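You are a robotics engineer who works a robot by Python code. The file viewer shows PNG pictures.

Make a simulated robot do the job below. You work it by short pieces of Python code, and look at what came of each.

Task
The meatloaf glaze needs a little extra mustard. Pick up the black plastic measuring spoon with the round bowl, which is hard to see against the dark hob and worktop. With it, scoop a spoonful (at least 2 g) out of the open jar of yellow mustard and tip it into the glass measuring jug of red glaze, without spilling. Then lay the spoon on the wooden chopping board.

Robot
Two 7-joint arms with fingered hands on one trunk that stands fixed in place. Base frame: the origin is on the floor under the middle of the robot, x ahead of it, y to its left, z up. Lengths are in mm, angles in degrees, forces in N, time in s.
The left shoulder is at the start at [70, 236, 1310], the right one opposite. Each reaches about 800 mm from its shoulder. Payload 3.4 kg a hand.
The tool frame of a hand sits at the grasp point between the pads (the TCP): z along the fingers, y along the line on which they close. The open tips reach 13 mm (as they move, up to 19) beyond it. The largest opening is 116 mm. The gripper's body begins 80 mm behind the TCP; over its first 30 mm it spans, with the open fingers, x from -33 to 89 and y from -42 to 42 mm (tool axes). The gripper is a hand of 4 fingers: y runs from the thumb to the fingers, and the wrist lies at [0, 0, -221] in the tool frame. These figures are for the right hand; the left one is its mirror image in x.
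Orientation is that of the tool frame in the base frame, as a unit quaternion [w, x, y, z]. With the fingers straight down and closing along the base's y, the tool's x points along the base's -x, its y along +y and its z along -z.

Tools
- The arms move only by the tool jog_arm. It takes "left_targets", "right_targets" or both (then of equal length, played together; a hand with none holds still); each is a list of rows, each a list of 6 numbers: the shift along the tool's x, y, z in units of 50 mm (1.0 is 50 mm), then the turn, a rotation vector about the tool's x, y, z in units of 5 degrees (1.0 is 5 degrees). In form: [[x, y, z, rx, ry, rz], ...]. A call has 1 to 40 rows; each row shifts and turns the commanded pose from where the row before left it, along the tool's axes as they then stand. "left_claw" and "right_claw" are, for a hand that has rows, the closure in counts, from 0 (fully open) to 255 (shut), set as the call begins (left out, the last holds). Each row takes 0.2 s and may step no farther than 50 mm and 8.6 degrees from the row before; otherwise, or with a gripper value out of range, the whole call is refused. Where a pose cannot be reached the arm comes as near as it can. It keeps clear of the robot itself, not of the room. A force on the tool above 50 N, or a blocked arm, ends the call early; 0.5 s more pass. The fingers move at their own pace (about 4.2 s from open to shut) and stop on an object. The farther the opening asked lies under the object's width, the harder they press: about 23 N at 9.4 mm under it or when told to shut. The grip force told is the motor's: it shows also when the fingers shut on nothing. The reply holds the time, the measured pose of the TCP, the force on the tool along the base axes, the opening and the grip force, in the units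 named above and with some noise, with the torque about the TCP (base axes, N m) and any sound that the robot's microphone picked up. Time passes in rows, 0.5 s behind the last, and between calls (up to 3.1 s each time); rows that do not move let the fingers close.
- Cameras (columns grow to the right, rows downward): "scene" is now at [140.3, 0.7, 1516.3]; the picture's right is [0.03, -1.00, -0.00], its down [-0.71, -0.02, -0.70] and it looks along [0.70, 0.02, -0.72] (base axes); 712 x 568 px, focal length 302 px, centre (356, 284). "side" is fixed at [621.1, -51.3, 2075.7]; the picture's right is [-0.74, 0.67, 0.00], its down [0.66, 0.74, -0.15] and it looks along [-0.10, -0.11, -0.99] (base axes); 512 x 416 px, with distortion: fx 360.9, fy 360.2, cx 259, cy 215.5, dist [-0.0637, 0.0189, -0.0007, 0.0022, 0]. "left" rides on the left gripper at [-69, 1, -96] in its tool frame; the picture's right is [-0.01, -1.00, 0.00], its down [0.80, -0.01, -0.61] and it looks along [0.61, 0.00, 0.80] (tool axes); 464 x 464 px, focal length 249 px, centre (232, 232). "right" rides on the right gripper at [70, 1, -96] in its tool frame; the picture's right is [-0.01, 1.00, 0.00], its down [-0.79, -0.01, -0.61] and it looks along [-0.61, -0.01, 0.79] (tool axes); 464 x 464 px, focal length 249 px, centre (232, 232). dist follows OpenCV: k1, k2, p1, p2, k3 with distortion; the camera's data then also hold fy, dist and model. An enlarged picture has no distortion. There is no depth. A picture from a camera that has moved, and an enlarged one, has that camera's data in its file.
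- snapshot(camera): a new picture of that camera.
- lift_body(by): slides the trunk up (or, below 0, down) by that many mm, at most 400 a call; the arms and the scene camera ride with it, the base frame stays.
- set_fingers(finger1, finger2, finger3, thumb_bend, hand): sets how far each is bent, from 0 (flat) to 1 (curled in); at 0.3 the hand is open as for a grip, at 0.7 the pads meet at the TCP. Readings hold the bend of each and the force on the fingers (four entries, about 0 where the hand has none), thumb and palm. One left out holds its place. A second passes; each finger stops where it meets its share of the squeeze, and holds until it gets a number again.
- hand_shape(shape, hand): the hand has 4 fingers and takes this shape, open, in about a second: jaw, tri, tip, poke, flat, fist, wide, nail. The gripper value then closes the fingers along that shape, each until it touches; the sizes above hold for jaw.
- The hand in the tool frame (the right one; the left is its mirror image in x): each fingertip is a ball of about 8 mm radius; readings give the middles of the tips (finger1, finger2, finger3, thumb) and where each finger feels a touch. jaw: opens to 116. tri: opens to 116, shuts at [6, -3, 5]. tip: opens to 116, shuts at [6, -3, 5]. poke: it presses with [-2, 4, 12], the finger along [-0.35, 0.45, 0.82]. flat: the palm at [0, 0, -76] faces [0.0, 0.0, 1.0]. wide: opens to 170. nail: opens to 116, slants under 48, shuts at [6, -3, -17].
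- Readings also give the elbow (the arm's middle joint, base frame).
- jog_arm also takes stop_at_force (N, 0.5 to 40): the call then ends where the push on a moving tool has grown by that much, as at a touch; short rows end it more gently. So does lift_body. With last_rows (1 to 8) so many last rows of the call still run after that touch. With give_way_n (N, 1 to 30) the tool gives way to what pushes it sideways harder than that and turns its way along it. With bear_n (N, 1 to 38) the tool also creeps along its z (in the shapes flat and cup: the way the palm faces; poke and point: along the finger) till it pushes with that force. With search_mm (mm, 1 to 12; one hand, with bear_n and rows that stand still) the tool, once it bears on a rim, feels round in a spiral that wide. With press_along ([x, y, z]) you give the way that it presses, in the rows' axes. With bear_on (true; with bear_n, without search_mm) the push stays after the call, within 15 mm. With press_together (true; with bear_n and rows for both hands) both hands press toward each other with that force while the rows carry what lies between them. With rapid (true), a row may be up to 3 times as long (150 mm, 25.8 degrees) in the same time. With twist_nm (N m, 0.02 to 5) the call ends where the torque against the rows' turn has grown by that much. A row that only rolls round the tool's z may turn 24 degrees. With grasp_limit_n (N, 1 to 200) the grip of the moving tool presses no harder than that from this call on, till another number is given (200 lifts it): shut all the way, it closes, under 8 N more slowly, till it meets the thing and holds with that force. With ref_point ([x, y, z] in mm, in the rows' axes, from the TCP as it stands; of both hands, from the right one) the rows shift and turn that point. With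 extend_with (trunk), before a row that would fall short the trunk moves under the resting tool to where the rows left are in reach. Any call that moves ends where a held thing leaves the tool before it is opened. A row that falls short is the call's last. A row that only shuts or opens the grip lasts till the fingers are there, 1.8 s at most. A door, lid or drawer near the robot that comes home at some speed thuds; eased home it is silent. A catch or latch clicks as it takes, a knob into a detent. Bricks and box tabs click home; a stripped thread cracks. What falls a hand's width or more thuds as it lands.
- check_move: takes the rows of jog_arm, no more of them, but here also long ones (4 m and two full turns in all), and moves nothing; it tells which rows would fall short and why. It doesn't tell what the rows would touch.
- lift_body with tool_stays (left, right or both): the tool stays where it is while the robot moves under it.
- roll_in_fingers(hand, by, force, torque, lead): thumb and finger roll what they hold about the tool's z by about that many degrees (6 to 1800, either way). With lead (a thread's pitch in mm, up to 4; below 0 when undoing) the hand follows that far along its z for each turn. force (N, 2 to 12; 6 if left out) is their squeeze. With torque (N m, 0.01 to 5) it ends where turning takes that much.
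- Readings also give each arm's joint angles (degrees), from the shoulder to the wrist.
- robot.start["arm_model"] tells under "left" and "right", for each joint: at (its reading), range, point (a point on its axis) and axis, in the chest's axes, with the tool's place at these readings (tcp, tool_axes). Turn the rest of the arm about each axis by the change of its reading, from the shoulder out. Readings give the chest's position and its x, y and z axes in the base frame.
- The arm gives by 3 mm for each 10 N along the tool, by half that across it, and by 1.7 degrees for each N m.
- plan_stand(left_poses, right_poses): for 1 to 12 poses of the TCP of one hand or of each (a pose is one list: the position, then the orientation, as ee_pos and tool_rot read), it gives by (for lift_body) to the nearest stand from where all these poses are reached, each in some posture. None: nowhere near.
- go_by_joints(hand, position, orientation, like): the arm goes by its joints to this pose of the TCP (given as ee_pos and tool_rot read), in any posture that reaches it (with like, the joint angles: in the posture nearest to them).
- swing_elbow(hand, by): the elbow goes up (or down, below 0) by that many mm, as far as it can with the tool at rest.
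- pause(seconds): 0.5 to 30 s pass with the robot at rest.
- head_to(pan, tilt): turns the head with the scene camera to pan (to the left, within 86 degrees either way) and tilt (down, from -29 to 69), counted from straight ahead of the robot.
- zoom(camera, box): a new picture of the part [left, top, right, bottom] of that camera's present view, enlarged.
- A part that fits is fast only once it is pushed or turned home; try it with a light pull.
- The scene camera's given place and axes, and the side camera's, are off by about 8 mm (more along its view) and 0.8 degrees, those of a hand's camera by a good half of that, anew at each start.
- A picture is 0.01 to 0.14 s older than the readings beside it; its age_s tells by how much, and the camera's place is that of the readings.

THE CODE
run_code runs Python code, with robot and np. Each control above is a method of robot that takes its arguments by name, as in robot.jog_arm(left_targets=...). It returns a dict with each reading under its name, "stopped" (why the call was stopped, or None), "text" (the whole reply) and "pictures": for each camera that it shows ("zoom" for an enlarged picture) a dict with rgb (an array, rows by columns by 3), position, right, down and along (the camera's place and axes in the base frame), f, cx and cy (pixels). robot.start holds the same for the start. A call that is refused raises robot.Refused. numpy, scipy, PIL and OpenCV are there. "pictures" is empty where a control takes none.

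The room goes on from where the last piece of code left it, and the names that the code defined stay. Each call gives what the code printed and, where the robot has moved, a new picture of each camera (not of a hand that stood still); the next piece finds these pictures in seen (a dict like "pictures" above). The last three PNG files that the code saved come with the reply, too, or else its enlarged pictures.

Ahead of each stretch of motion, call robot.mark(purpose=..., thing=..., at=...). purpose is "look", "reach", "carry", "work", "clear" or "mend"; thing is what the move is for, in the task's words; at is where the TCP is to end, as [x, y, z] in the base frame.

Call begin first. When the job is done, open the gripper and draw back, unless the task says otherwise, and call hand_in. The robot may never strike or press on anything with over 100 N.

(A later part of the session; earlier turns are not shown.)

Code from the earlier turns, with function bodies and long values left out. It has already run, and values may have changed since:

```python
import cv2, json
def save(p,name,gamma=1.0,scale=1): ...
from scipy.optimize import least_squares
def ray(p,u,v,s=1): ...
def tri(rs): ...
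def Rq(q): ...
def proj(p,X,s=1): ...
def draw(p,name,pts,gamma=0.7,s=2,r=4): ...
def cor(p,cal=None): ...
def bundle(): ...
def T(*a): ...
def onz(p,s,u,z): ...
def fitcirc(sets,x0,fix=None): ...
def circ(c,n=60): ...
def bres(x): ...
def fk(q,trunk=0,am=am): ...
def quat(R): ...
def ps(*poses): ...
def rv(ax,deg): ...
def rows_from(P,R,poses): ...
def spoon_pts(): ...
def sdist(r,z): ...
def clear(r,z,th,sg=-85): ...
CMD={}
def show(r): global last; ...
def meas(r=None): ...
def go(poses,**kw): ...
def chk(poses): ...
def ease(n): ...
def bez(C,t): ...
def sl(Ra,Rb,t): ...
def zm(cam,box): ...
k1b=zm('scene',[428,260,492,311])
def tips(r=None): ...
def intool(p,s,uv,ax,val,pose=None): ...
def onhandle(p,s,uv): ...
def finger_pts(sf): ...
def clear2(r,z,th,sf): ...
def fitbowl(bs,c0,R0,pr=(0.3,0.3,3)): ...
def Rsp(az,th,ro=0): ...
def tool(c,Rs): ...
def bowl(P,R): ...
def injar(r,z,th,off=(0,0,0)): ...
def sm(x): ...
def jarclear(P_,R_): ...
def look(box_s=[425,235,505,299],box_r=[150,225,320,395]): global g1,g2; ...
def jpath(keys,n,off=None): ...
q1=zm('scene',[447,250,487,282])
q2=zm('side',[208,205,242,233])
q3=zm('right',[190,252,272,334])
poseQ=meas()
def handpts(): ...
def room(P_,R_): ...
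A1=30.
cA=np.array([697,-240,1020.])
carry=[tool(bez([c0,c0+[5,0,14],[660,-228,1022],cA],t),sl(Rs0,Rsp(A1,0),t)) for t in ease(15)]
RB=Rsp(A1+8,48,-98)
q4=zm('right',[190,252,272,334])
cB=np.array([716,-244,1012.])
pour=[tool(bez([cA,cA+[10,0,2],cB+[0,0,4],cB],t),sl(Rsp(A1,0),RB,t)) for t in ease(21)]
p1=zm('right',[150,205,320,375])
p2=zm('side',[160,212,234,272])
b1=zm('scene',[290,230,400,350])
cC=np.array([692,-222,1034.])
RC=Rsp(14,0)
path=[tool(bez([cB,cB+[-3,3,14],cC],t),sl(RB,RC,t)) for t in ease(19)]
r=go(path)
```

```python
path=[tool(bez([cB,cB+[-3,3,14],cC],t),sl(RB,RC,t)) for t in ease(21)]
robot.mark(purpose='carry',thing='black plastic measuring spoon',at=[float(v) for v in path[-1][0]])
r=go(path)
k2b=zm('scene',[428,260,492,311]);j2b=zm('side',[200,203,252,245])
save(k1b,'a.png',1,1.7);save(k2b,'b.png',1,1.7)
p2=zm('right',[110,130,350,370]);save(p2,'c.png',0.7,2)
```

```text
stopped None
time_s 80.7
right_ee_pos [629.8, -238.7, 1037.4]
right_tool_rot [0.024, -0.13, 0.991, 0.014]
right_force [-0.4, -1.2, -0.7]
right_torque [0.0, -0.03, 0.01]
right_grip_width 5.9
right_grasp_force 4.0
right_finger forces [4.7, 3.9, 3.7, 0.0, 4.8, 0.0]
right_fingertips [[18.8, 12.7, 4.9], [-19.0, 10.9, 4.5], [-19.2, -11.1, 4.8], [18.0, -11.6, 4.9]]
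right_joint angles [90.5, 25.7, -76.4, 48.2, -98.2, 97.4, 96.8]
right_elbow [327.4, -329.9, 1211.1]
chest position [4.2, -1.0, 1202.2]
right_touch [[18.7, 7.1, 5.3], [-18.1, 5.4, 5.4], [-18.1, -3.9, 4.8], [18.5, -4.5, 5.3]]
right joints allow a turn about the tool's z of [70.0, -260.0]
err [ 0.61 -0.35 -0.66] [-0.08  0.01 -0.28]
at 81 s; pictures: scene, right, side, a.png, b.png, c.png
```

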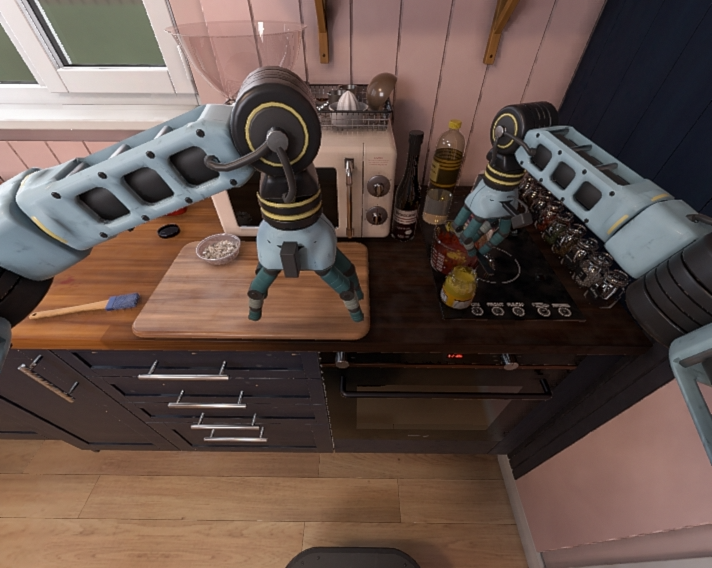

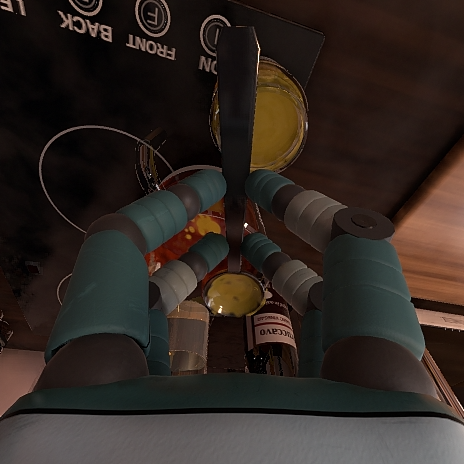

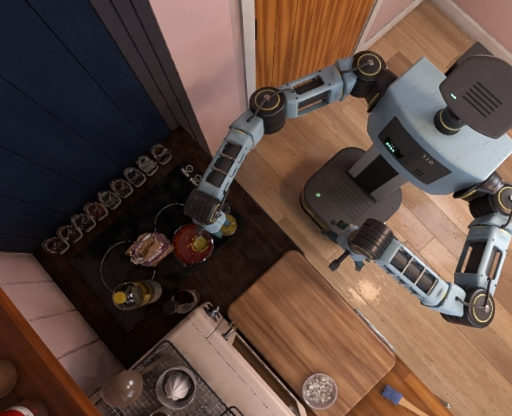

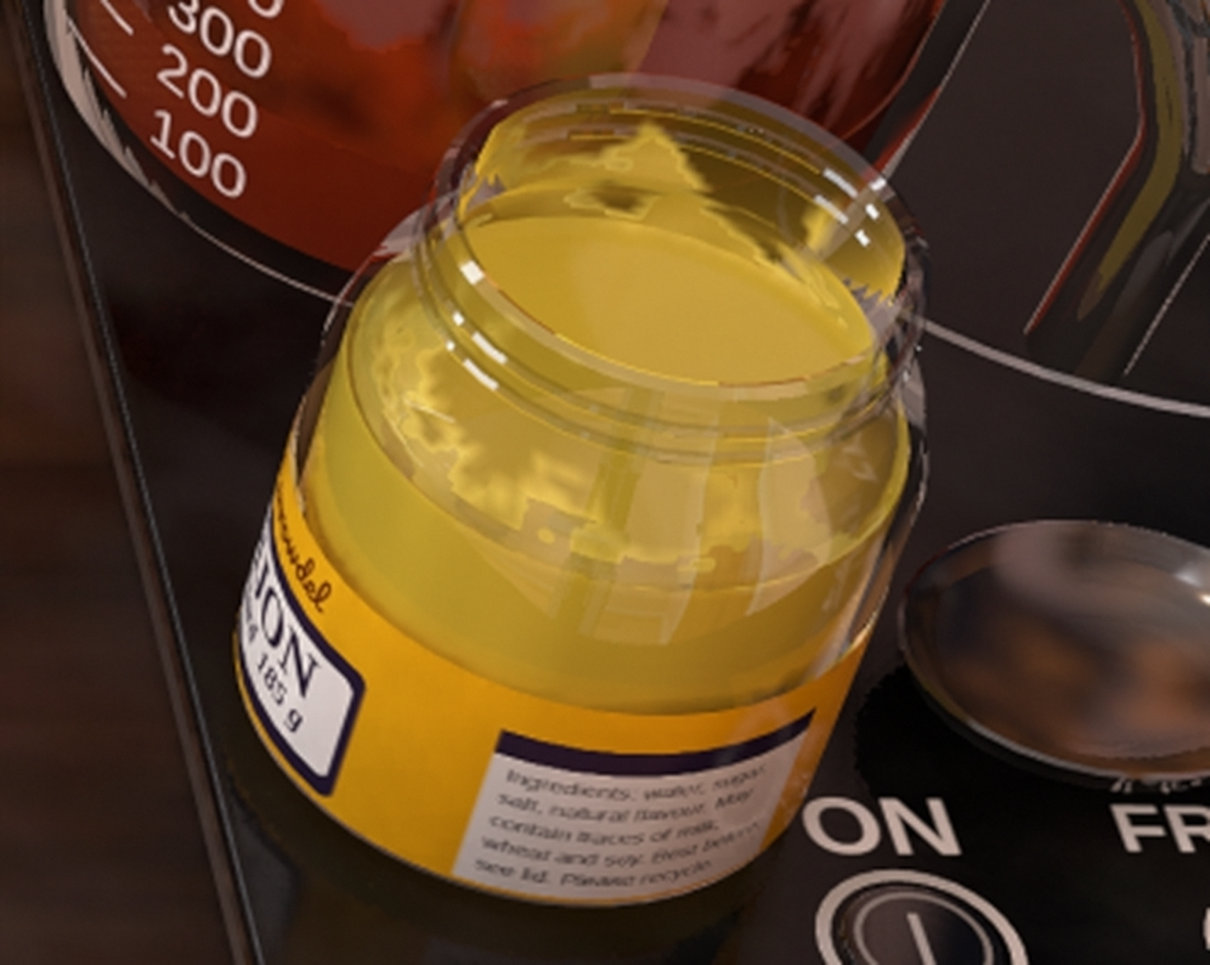

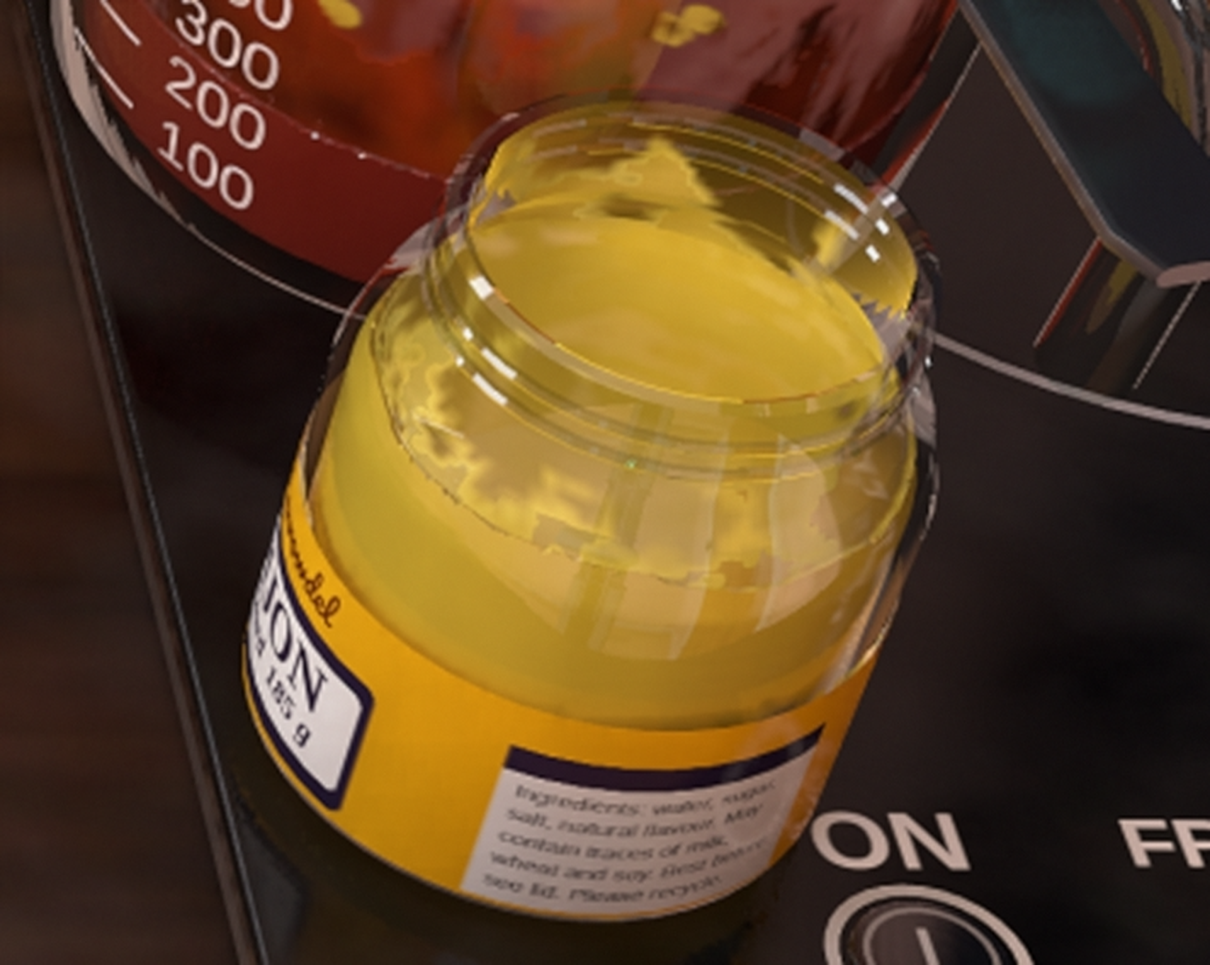

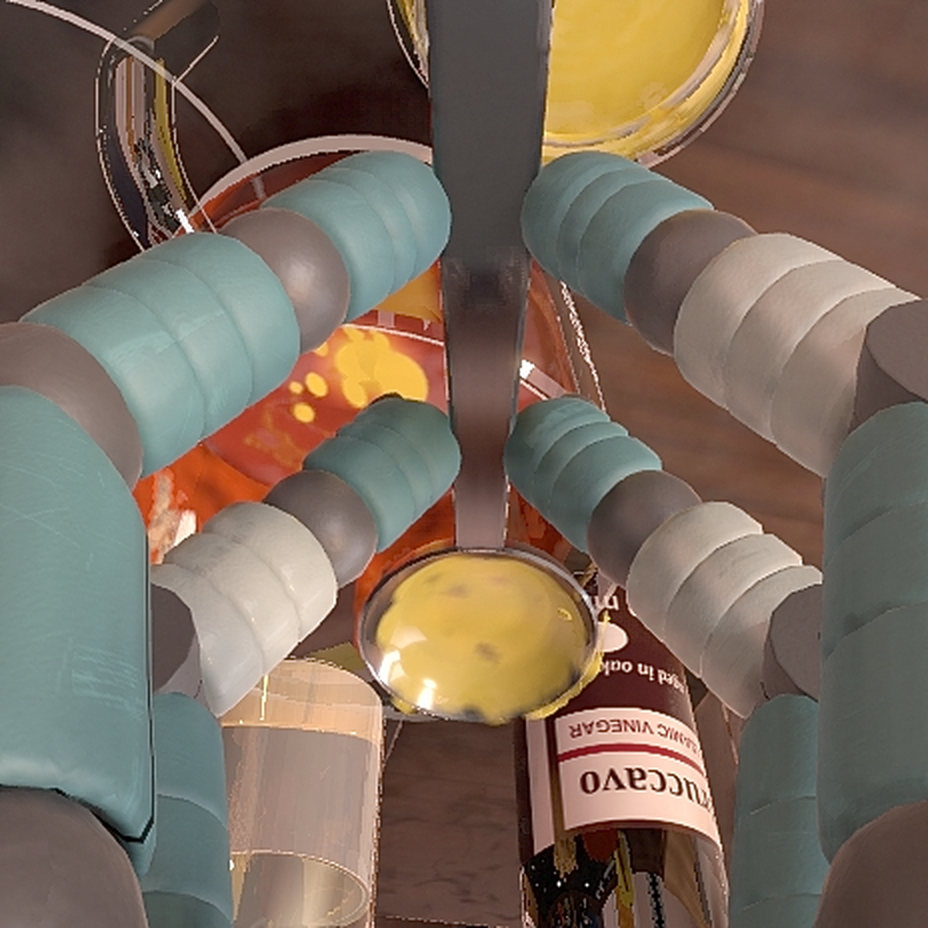

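```python
cQ,RQ=bowl(*poseQ)
rimobs=[(q3,2,[(106,470),(150,345),(240,275),(340,238),(470,228),(600,240),(700,285),(775,365),(807,470),(770,600),(680,680),(570,722),(460,735),(340,720),(230,672),(140,580)]),
(q1,1.6,[(252,350),(290,285),(380,240),(500,228),(620,243),(740,285),(840,345),(885,425),(850,495),(760,548),(620,563),(500,545),(380,500),(290,425)]),
(q2,2,[(240,480),(262,385),(330,320),(430,294),(540,322),(630,395),(688,510),(670,630),(590,710),(490,732),(380,700),(285,610)])]
dol=[[(258,470),(280,545),(330,598),(400,636),(460,645),(530,635),(590,612),(635,540),(665,470),(270,370),(330,310),(400,283),(460,278),(530,290),(600,345),(655,410)],
[(305,415),(335,372),(375,349),(450,346),(540,347),(610,375),(660,412),(686,460),(672,505),(630,535)],
[(362,510),(385,455),(440,420),(510,422),(570,440),(615,495),(643,560),(620,630),(560,673),(490,670),(420,635),(375,575)]]
sh=[]
for p,s,pts in rimobs:
    def rs(x):
        o_=[]
        for uv in pts:
            o,d=ray(cor(p),uv[0]+x[0],uv[1]+x[1],s);t=((cQ-o)@RQ[:,2])/(d@RQ[:,2]);q=RQ.T@(o+t*d-cQ);o_.append((np.hypot(q[0]/24.65,q[1]/20.95)-1)*22)
        return o_
    so=least_squares(rs,[0,0]);sh.append(so.x);print(so.x,np.std(so.fun),np.mean(so.fun))
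def dres(x):
    o_=[]
    for (p,s,_),pts,h in zip(rimobs,dol,sh):
        for uv in pts:
            o,d=ray(cor(p),uv[0]+h[0],uv[1]+h[1],s);o=(RQ.T@(o-cQ)-x[:3])/x[3:];d=(RQ.T@d)/x[3:];d/=np.linalg.norm(d);o_.append((np.linalg.norm(np.cross(o,d))-1)*12)
    return o_
so=least_squares(dres,[3,0,-5,15,12,7]);x=so.x;print(x,np.std(so.fun),'full',4/3*np.pi*np.prod(x[3:]))
G=np.mgrid[-25:25:.25,-21:21:.25,-12:12:.25]
ins=sum(((G[i]-x[i])/x[3+i])**2 for i in range(3))<1;rho=(G[0]/23.6)**2+(G[1]/20)**2
for nm,fl in (('ell',-8.7*np.sqrt(np.clip(1-rho,0,1))),('par',-8.7*np.clip(1-rho,0,1))):
    print(nm,(ins&(G[2]>fl)).sum()/64,'bowl',((G[2]>fl)&(G[2]<0)).sum()/64)
w1=zm('scene',[420,215,500,279]);save(w1,'a.png',0.8,1.7)
w2=zm('right',[200,45,330,175]);save(w2,'b.png',0.8,2)
```

```text
[29.8 -8.8] 0.36968016027535117 0.12306505757361659
[-10.32  -2.38] 0.634800444509689 -0.7784316873756861
[1.99 3.72] 0.1901024945827547 -0.11757694240771312
[ 4.82  0.16 -6.38 15.37 12.45  7.39] 0.4899439375830497 full 5926.902228780969
ell 3639.9375 bowl 8415.15625
par 3124.96875 bowl 6265.875
at 81 s; pictures: a.png, b.png
```

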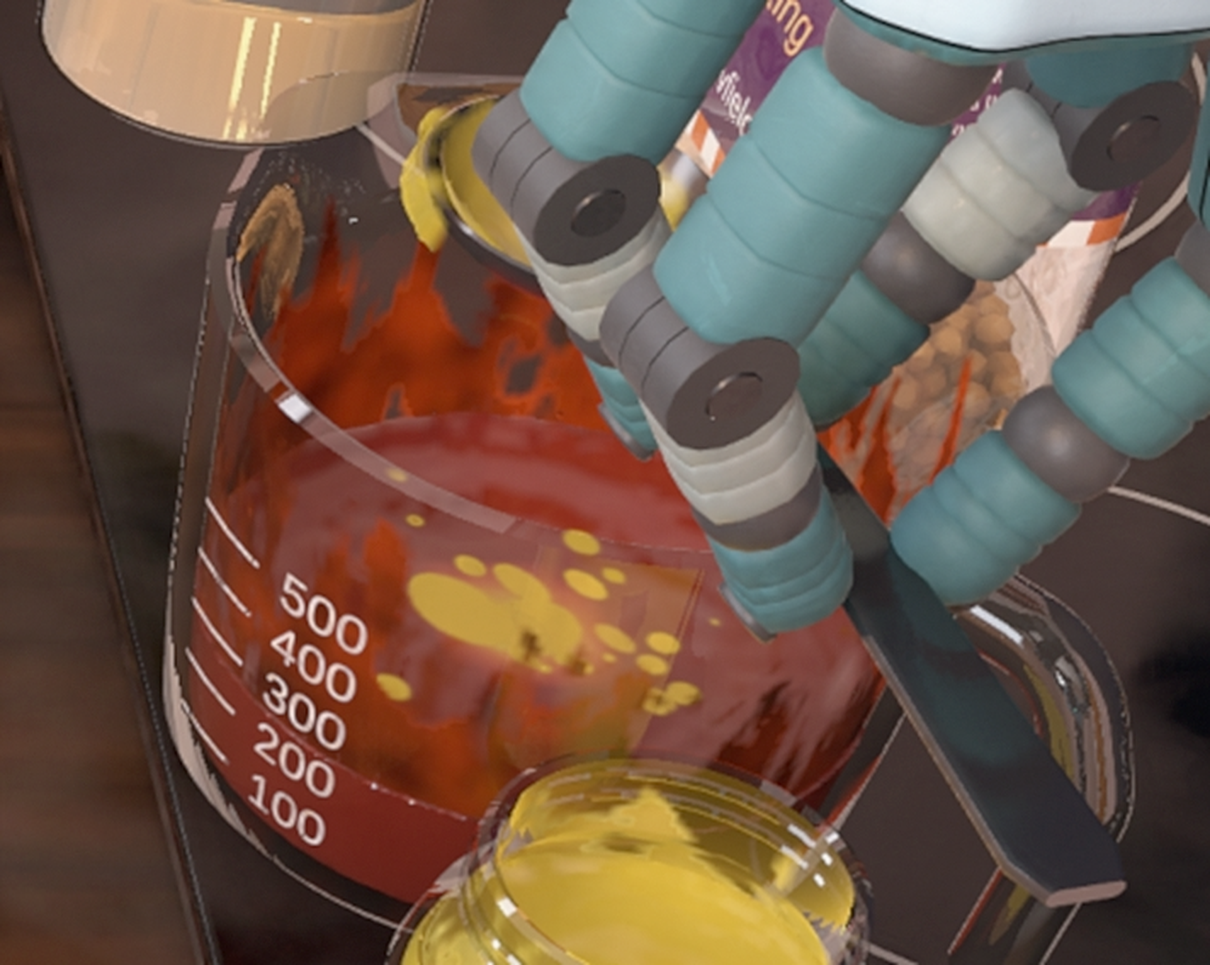

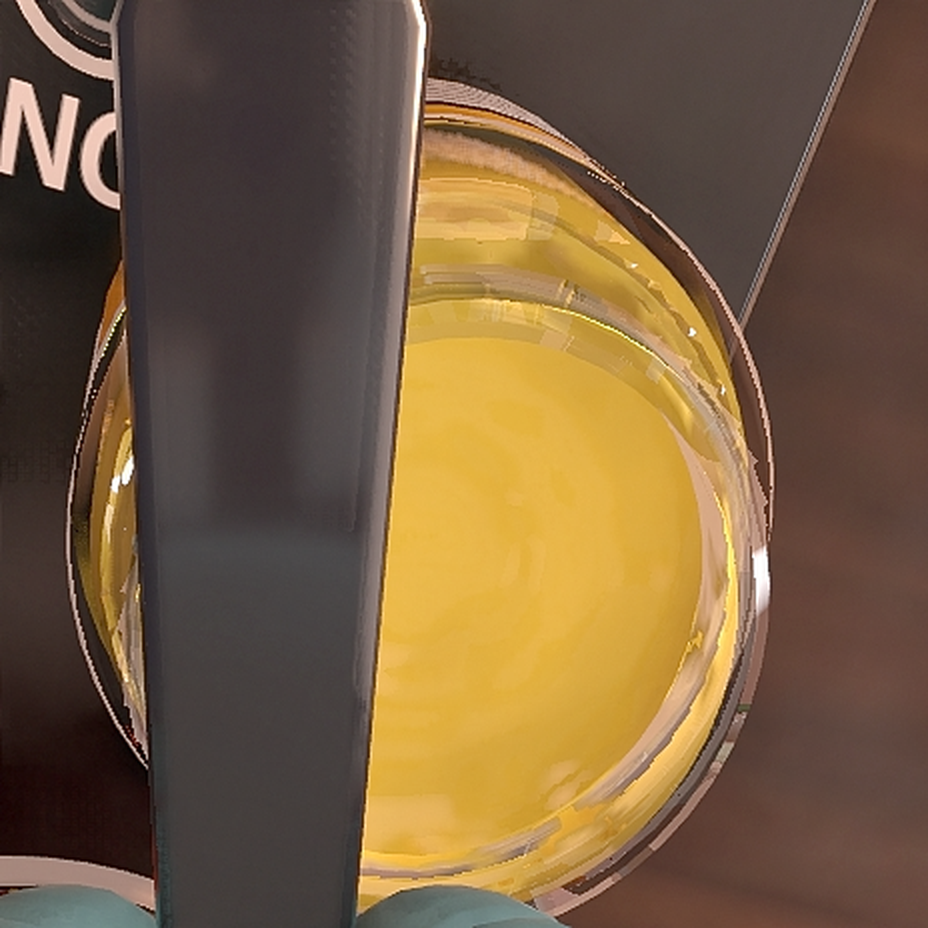

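```python
bA=zm('scene',[130,235,380,345]);bB=zm('side',[222,245,400,410])
def ortho(p,z,xs,ys):
    X,Y=np.meshgrid(xs,ys,indexing='ij');q=cor(p);D=np.stack([X,Y,0*X+z],-1)-q['position'];w=D@q['along']
    U=(D@q['right']/w*q['f']+q['cx']-.5).astype(np.float32);V=(D@q['down']/w*q['f']+q['cy']-.5).astype(np.float32)
    return cv2.remap(p['rgb'],U,V,cv2.INTER_LINEAR)
from scipy.ndimage import gaussian_filter
res=[]
for z in range(905,935):
    a,b=[ortho(p,z,np.arange(520,640.),np.arange(260,380.)).astype(float).mean(2) for p in (bA,bB)]
    a,b=[gaussian_filter(v,(1,5))-gaussian_filter(v,(8,8)) for v in (a,b)];res.append((round(float(np.corrcoef(a.ravel(),b.ravel())[0,1]),3),z))
print(sorted(res)[-5:]);ZB=max(res)[1]
print('edges',onz(b1,1.7,(804,700),ZB-4),onz(b1,1.7,(400,850),ZB),onz(b1,1.7,(400,878),903))
RD=Rsp(8,0);cD=np.array([655,29,ZB+10.2])
path=[tool(bez([cC,[678,-90,1040],[655,29,1020],cD+[0,0,7]],t),sl(RC,RD,t)) for t in ease(17)]
print(np.min([room(*p) for p in path],axis=0),max(room(*p)[-1] for p in path),tool(cD,RD)[0]);chk(path+[tool(cD-[0,0,4],RD)])
```

```text
[(0.648, 918), (0.777, 914), (0.809, 917), (0.882, 915), (0.893, 916)]
edges [539.43 -30.69 912.  ] [487.77  69.64 916.  ] [488.45  70.76 903.  ]
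[ 27.  39.  42.  60.  17. 545.] 567.0 [590.83  19.31 930.26]
18 max step 29.107514855351425 0.5288011398330952
every row is in reach
right fingertips at the last pose, as now bent (base frame): [[572.0, 30.0, 920.0], [609.0, 34.0, 922.0], [613.0, 13.0, 922.0], [575.0, 6.0, 920.0]]
at 81 s; pictures: scene, side, 163_zoom.png, 164_zoom.png
```

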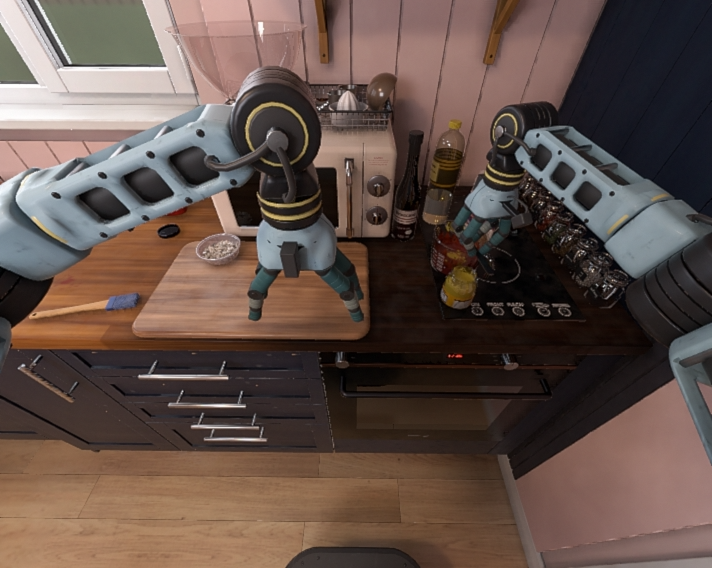

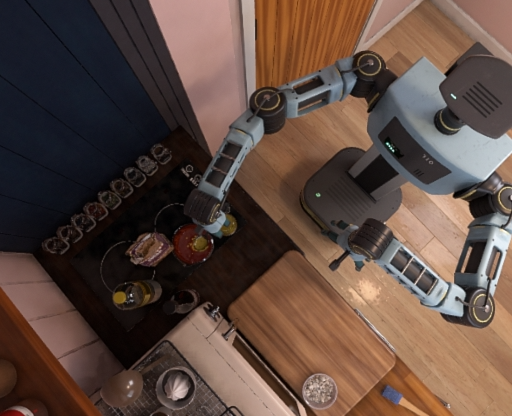

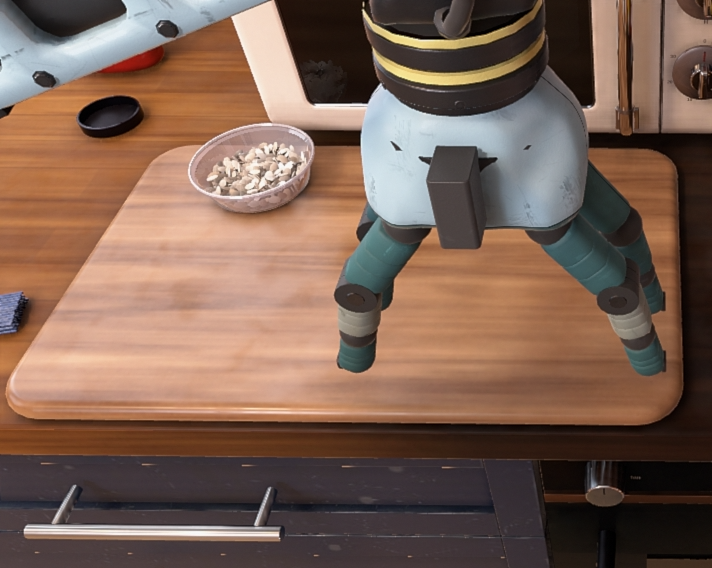

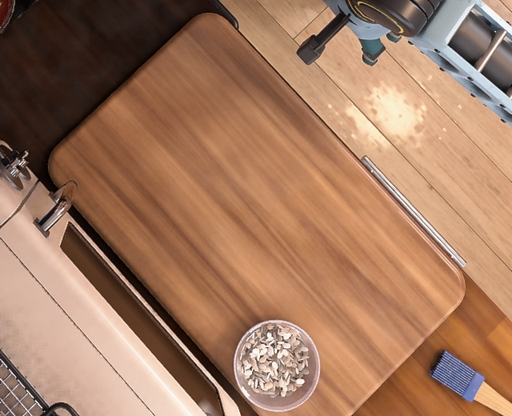

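```python
path=[tool(bez([cC,[678,-90,1040],[655,29,1020],cD+[0,0,9]],t),sl(RC,RD,t)) for t in ease(17)]
robot.mark(purpose='carry',thing='black plastic measuring spoon',at=[float(v) for v in tool(cD,RD)[0]])
r=go(path)
if not r['stopped']:
    r=go([tool(cD+[0,0,d],RD) for d in (7,5.5,4.2,3,2,1,0.2,-0.6,-1.4,-2.2,-3,-3.8,-4.6,-5.4)],stop_at_force=2.0)
p1=zm('right',[110,130,350,370]);save(p1,'a.png',0.8,2)
```

```text
stopped None
time_s 85.7
right_ee_pos [592.4, 18.5, 940.0]
right_tool_rot [0.023, -0.079, 0.997, 0.012]
right_force [0.2, -0.2, 0.3]
right_torque [0.01, 0.02, 0.0]
right_grip_width 6.9
right_grasp_force 4.4
right_finger forces [4.3, 3.9, 3.7, 0.0, 4.5, 0.1]
right_fingertips [[18.8, 12.7, 4.9], [-19.3, 10.9, 4.4], [-19.0, -11.1, 3.5], [18.0, -11.6, 4.9]]
right_joint angles [82.8, -7.3, -81.8, 35.9, -102.2, 86.3, 123.8]
right_elbow [333.2, -174.3, 1173.9]
chest position [4.6, 0.7, 1201.0]
right_touch [[18.7, 7.5, 4.5], [-17.7, 4.8, 5.1], [-18.0, -5.3, 5.1], [18.8, -4.9, 4.6]]
right joints allow a turn about the tool's z of [50.0, -290.0]
err [ 1.57 -0.81  0.74] [-0.18  0.21 -0.16]
stopped stopped in row 10 (right hand): the force on the tool changed by as much as was asked; the commanded pose now lies on the row's line, as far along as the tool got
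time_s 88.2
right_ee_pos [591.7, 20.5, 931.1]
right_tool_rot [0.023, -0.079, 0.997, 0.012]
right_force [-0.1, -1.1, -0.1]
right_torque [0.0, 0.05, -0.01]
right_grip_width 7.0
right_grasp_force 3.8
right_finger forces [4.6, 4.0, 3.7, 0.1, 4.9, 0.0]
right_fingertips [[18.8, 12.7, 4.9], [-19.3, 10.9, 4.4], [-19.0, -11.1, 3.5], [18.0, -11.6, 4.9]]
right_joint angles [82.0, -7.9, -82.2, 34.7, -102.4, 85.4, 123.2]
right_elbow [333.3, -168.7, 1170.4]
chest position [4.7, 0.7, 1201.0]
right_touch [[18.2, 7.7, 5.3], [-18.2, 5.7, 5.7], [-18.6, -5.0, 5.6], [18.6, -5.3, 5.3]]
right joints allow a turn about the tool's z of [50.0, -290.0]
stopped in row 10 (right hand) the force on the tool changed by as much as was asked; the commanded pose now lies on the row's line, as far along as the tool got
err [0.87 1.19 6.24] [-0.18  0.21 -0.16]
at 88 s; pictures: scene, right, side, a.png
```

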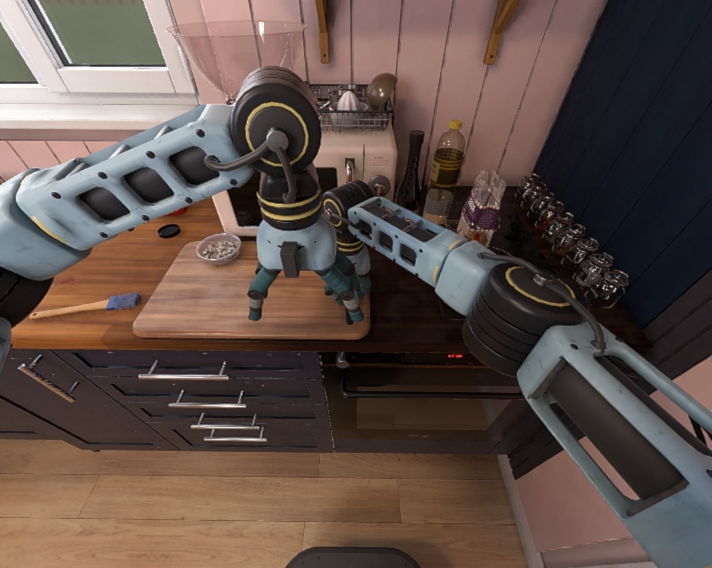

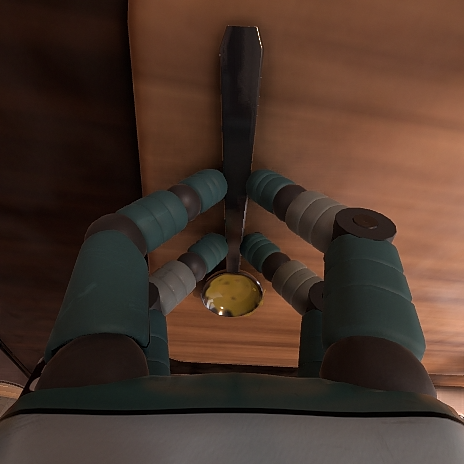

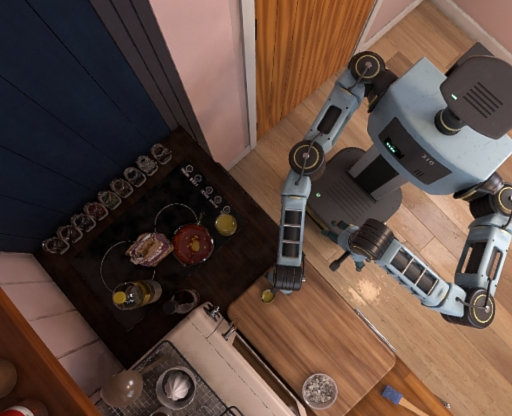

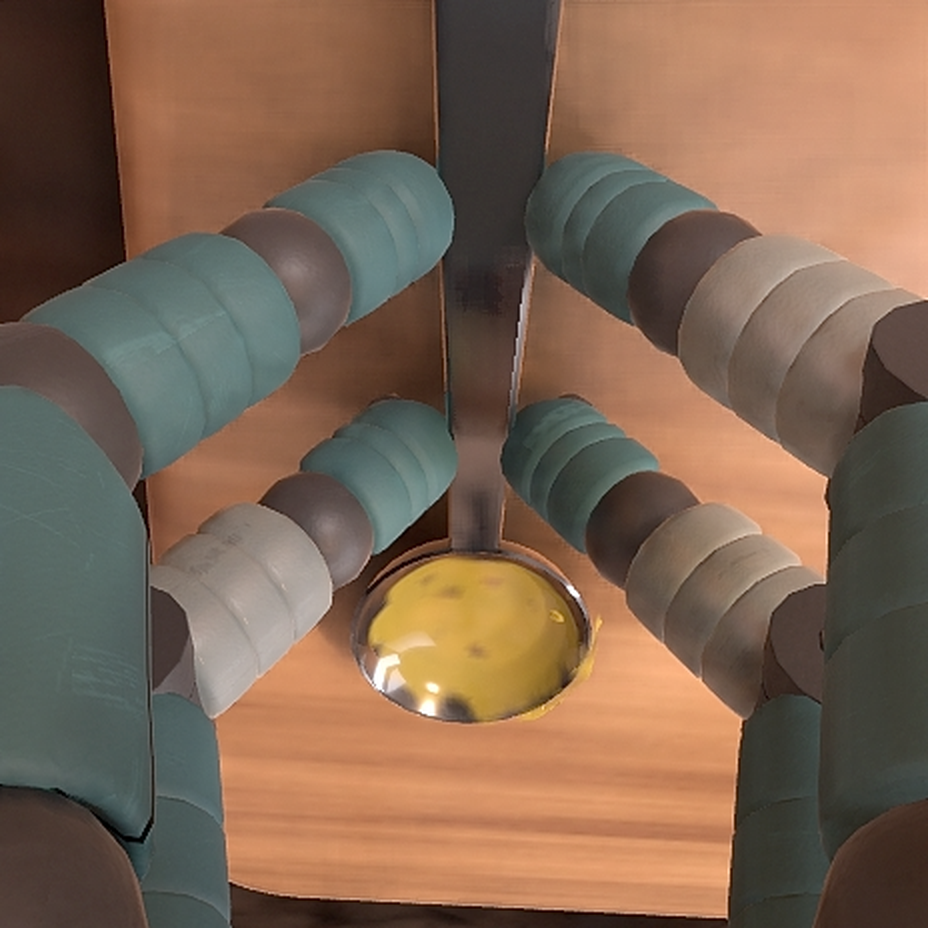

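```python
Pa,Ra=CMD['P'].copy(),CMD['R'].copy()
Pe=np.array([505,-150,1070.])
path=[(Pa+[0,0,d],Ra) for d in (0.1,0.2,0.5,1.2,3)]+[(bez([Pa+[0,0,3],Pa+[0,0,90],[560,-60,1070],Pe],t),Ra) for t in ease(16)]
print(np.min([room(*p) for p in path],axis=0));chk(path)
robot.mark(purpose='clear',thing='black plastic measuring spoon',at=[float(v) for v in Pe])
r=go(path,right_claw=0)
f1=zm('side',[150,160,310,320]);f2=zm('side',[165,200,250,272]);f3=zm('scene',[400,215,600,345])
save(f1,'a.png',0.65,2.3);save(f2,'b.png',0.65,2.2);save(f3,'c.png',0.65,1.7)
```

```text
[113.  88. 154. 205.  11. 440.]
21 max step 24.194590230894867 0.0
every row is in reach
right fingertips at the last pose, as now bent (base frame): [[484.0, -141.0, 1064.0], [522.0, -137.0, 1067.0], [525.0, -159.0, 1066.0], [488.0, -165.0, 1063.0]]
stopped None
time_s 95.3
right_ee_pos [503.2, -150.3, 1071.2]
right_tool_rot [0.023, -0.079, 0.997, 0.014]
right_force [0.2, -0.1, -0.2]
right_torque [-0.01, 0.01, 0.01]
right_grip_width 115.6
right_grasp_force 0.1
right_finger forces [0.0, 0.1, 0.0, 0.0, 0.0, 0.1]
right_fingertips [[19.5, 65.7, 5.1], [-19.0, 65.9, 4.8], [-19.6, -65.0, 5.5], [18.7, -65.4, 4.4]]
right_joint angles [92.5, 38.1, -76.5, 93.3, -88.4, 101.9, 136.5]
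right_elbow [302.9, -381.5, 1214.4]
chest position [3.7, 1.0, 1196.7]
right joints allow a turn about the tool's z of [30.0, -300.0]
err [-1.8 -0.3  1.2] [0.23 0.02 0.01]
at 95 s; pictures: scene, right, side, a.png, b.png, c.png
```

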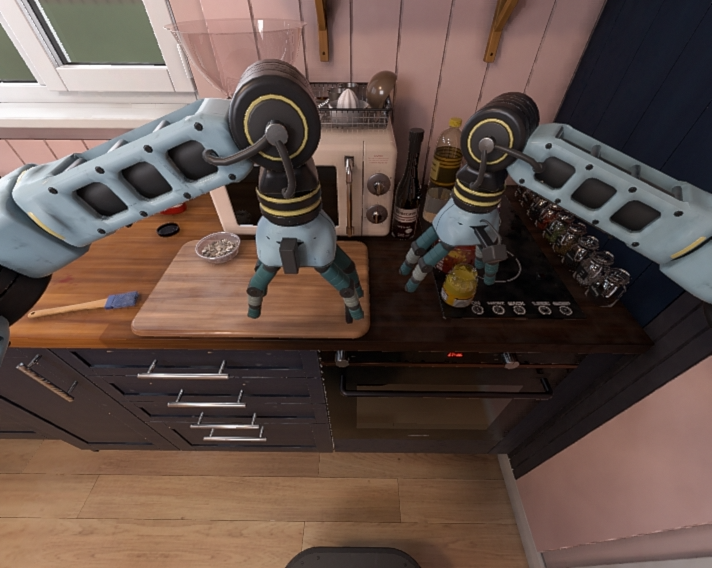

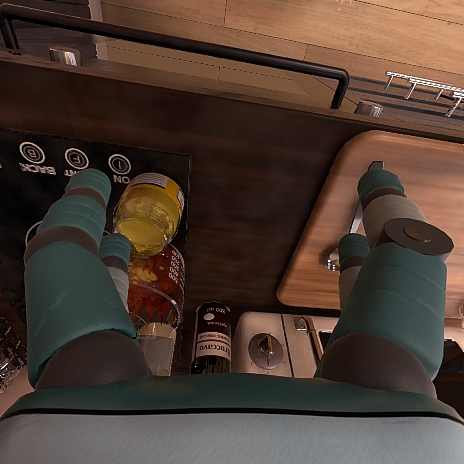

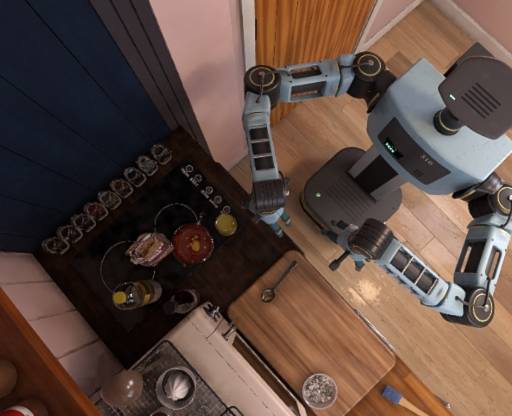

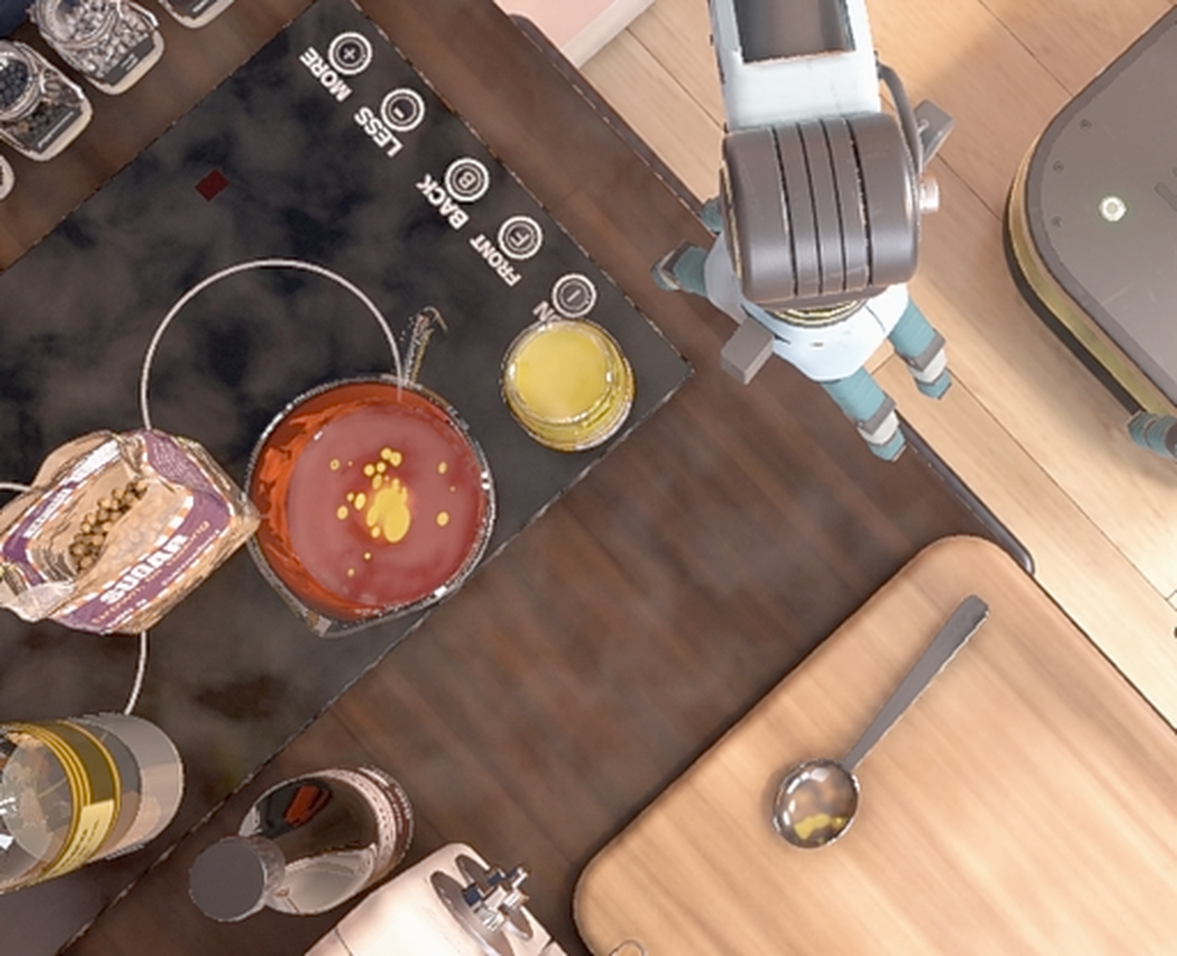

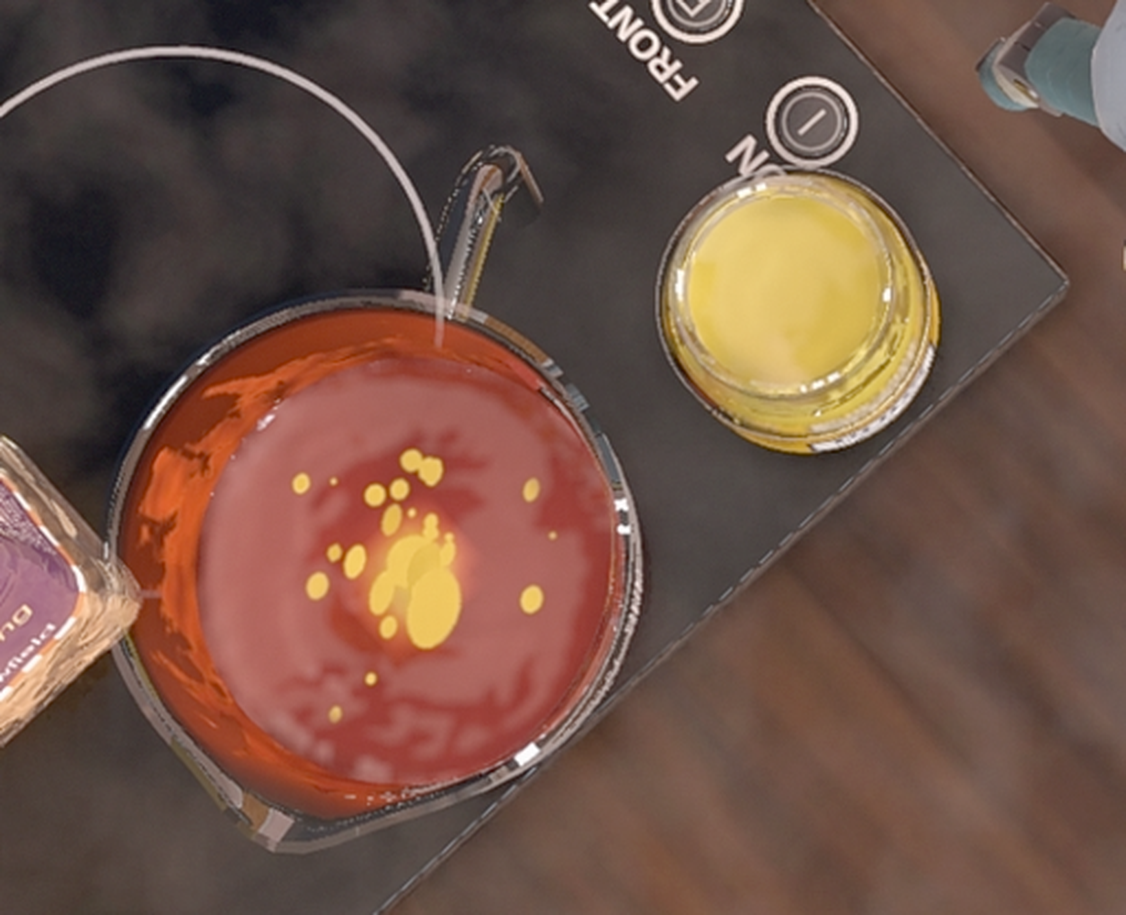

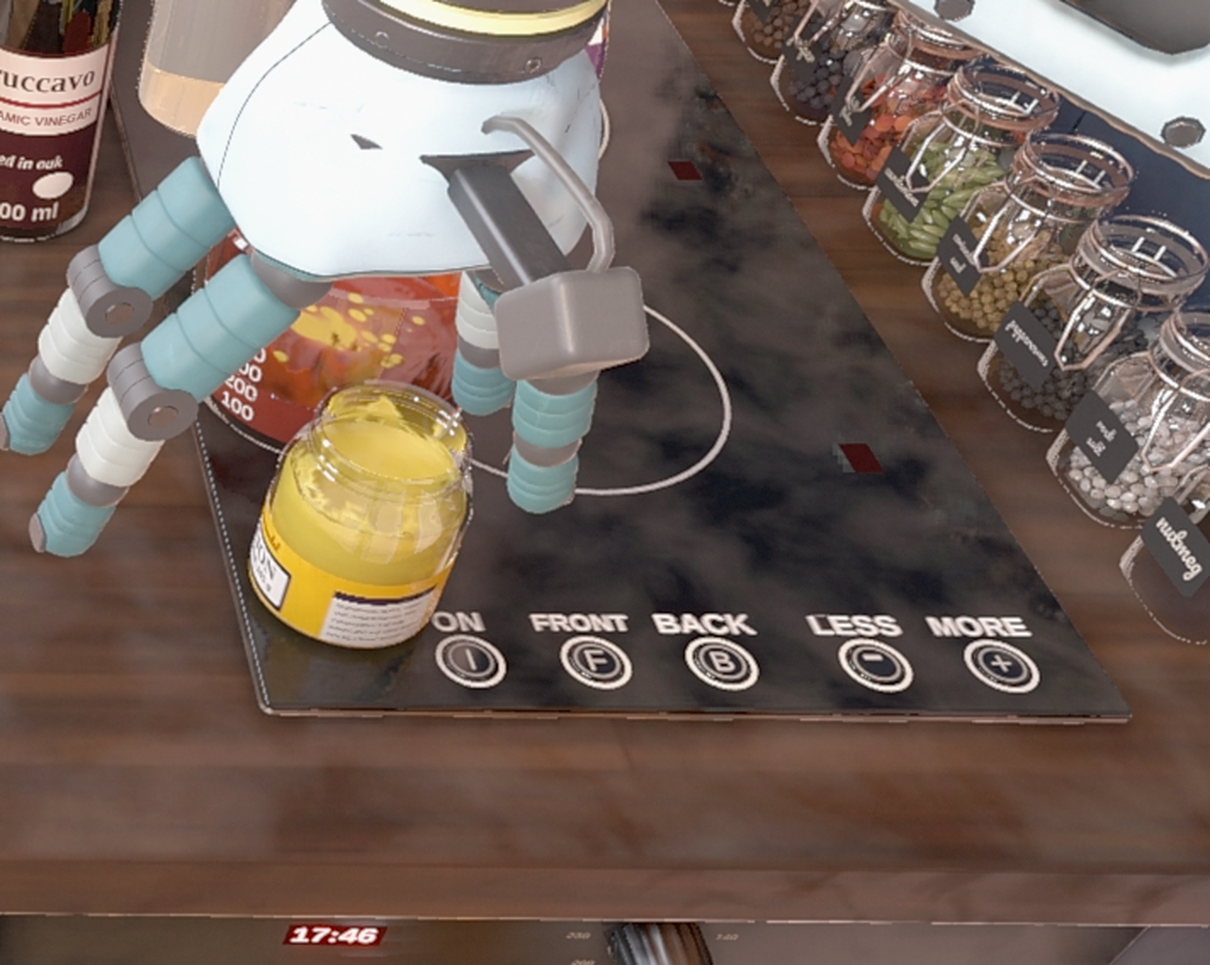

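Request:
hand_in()

```text
Handed in.
```

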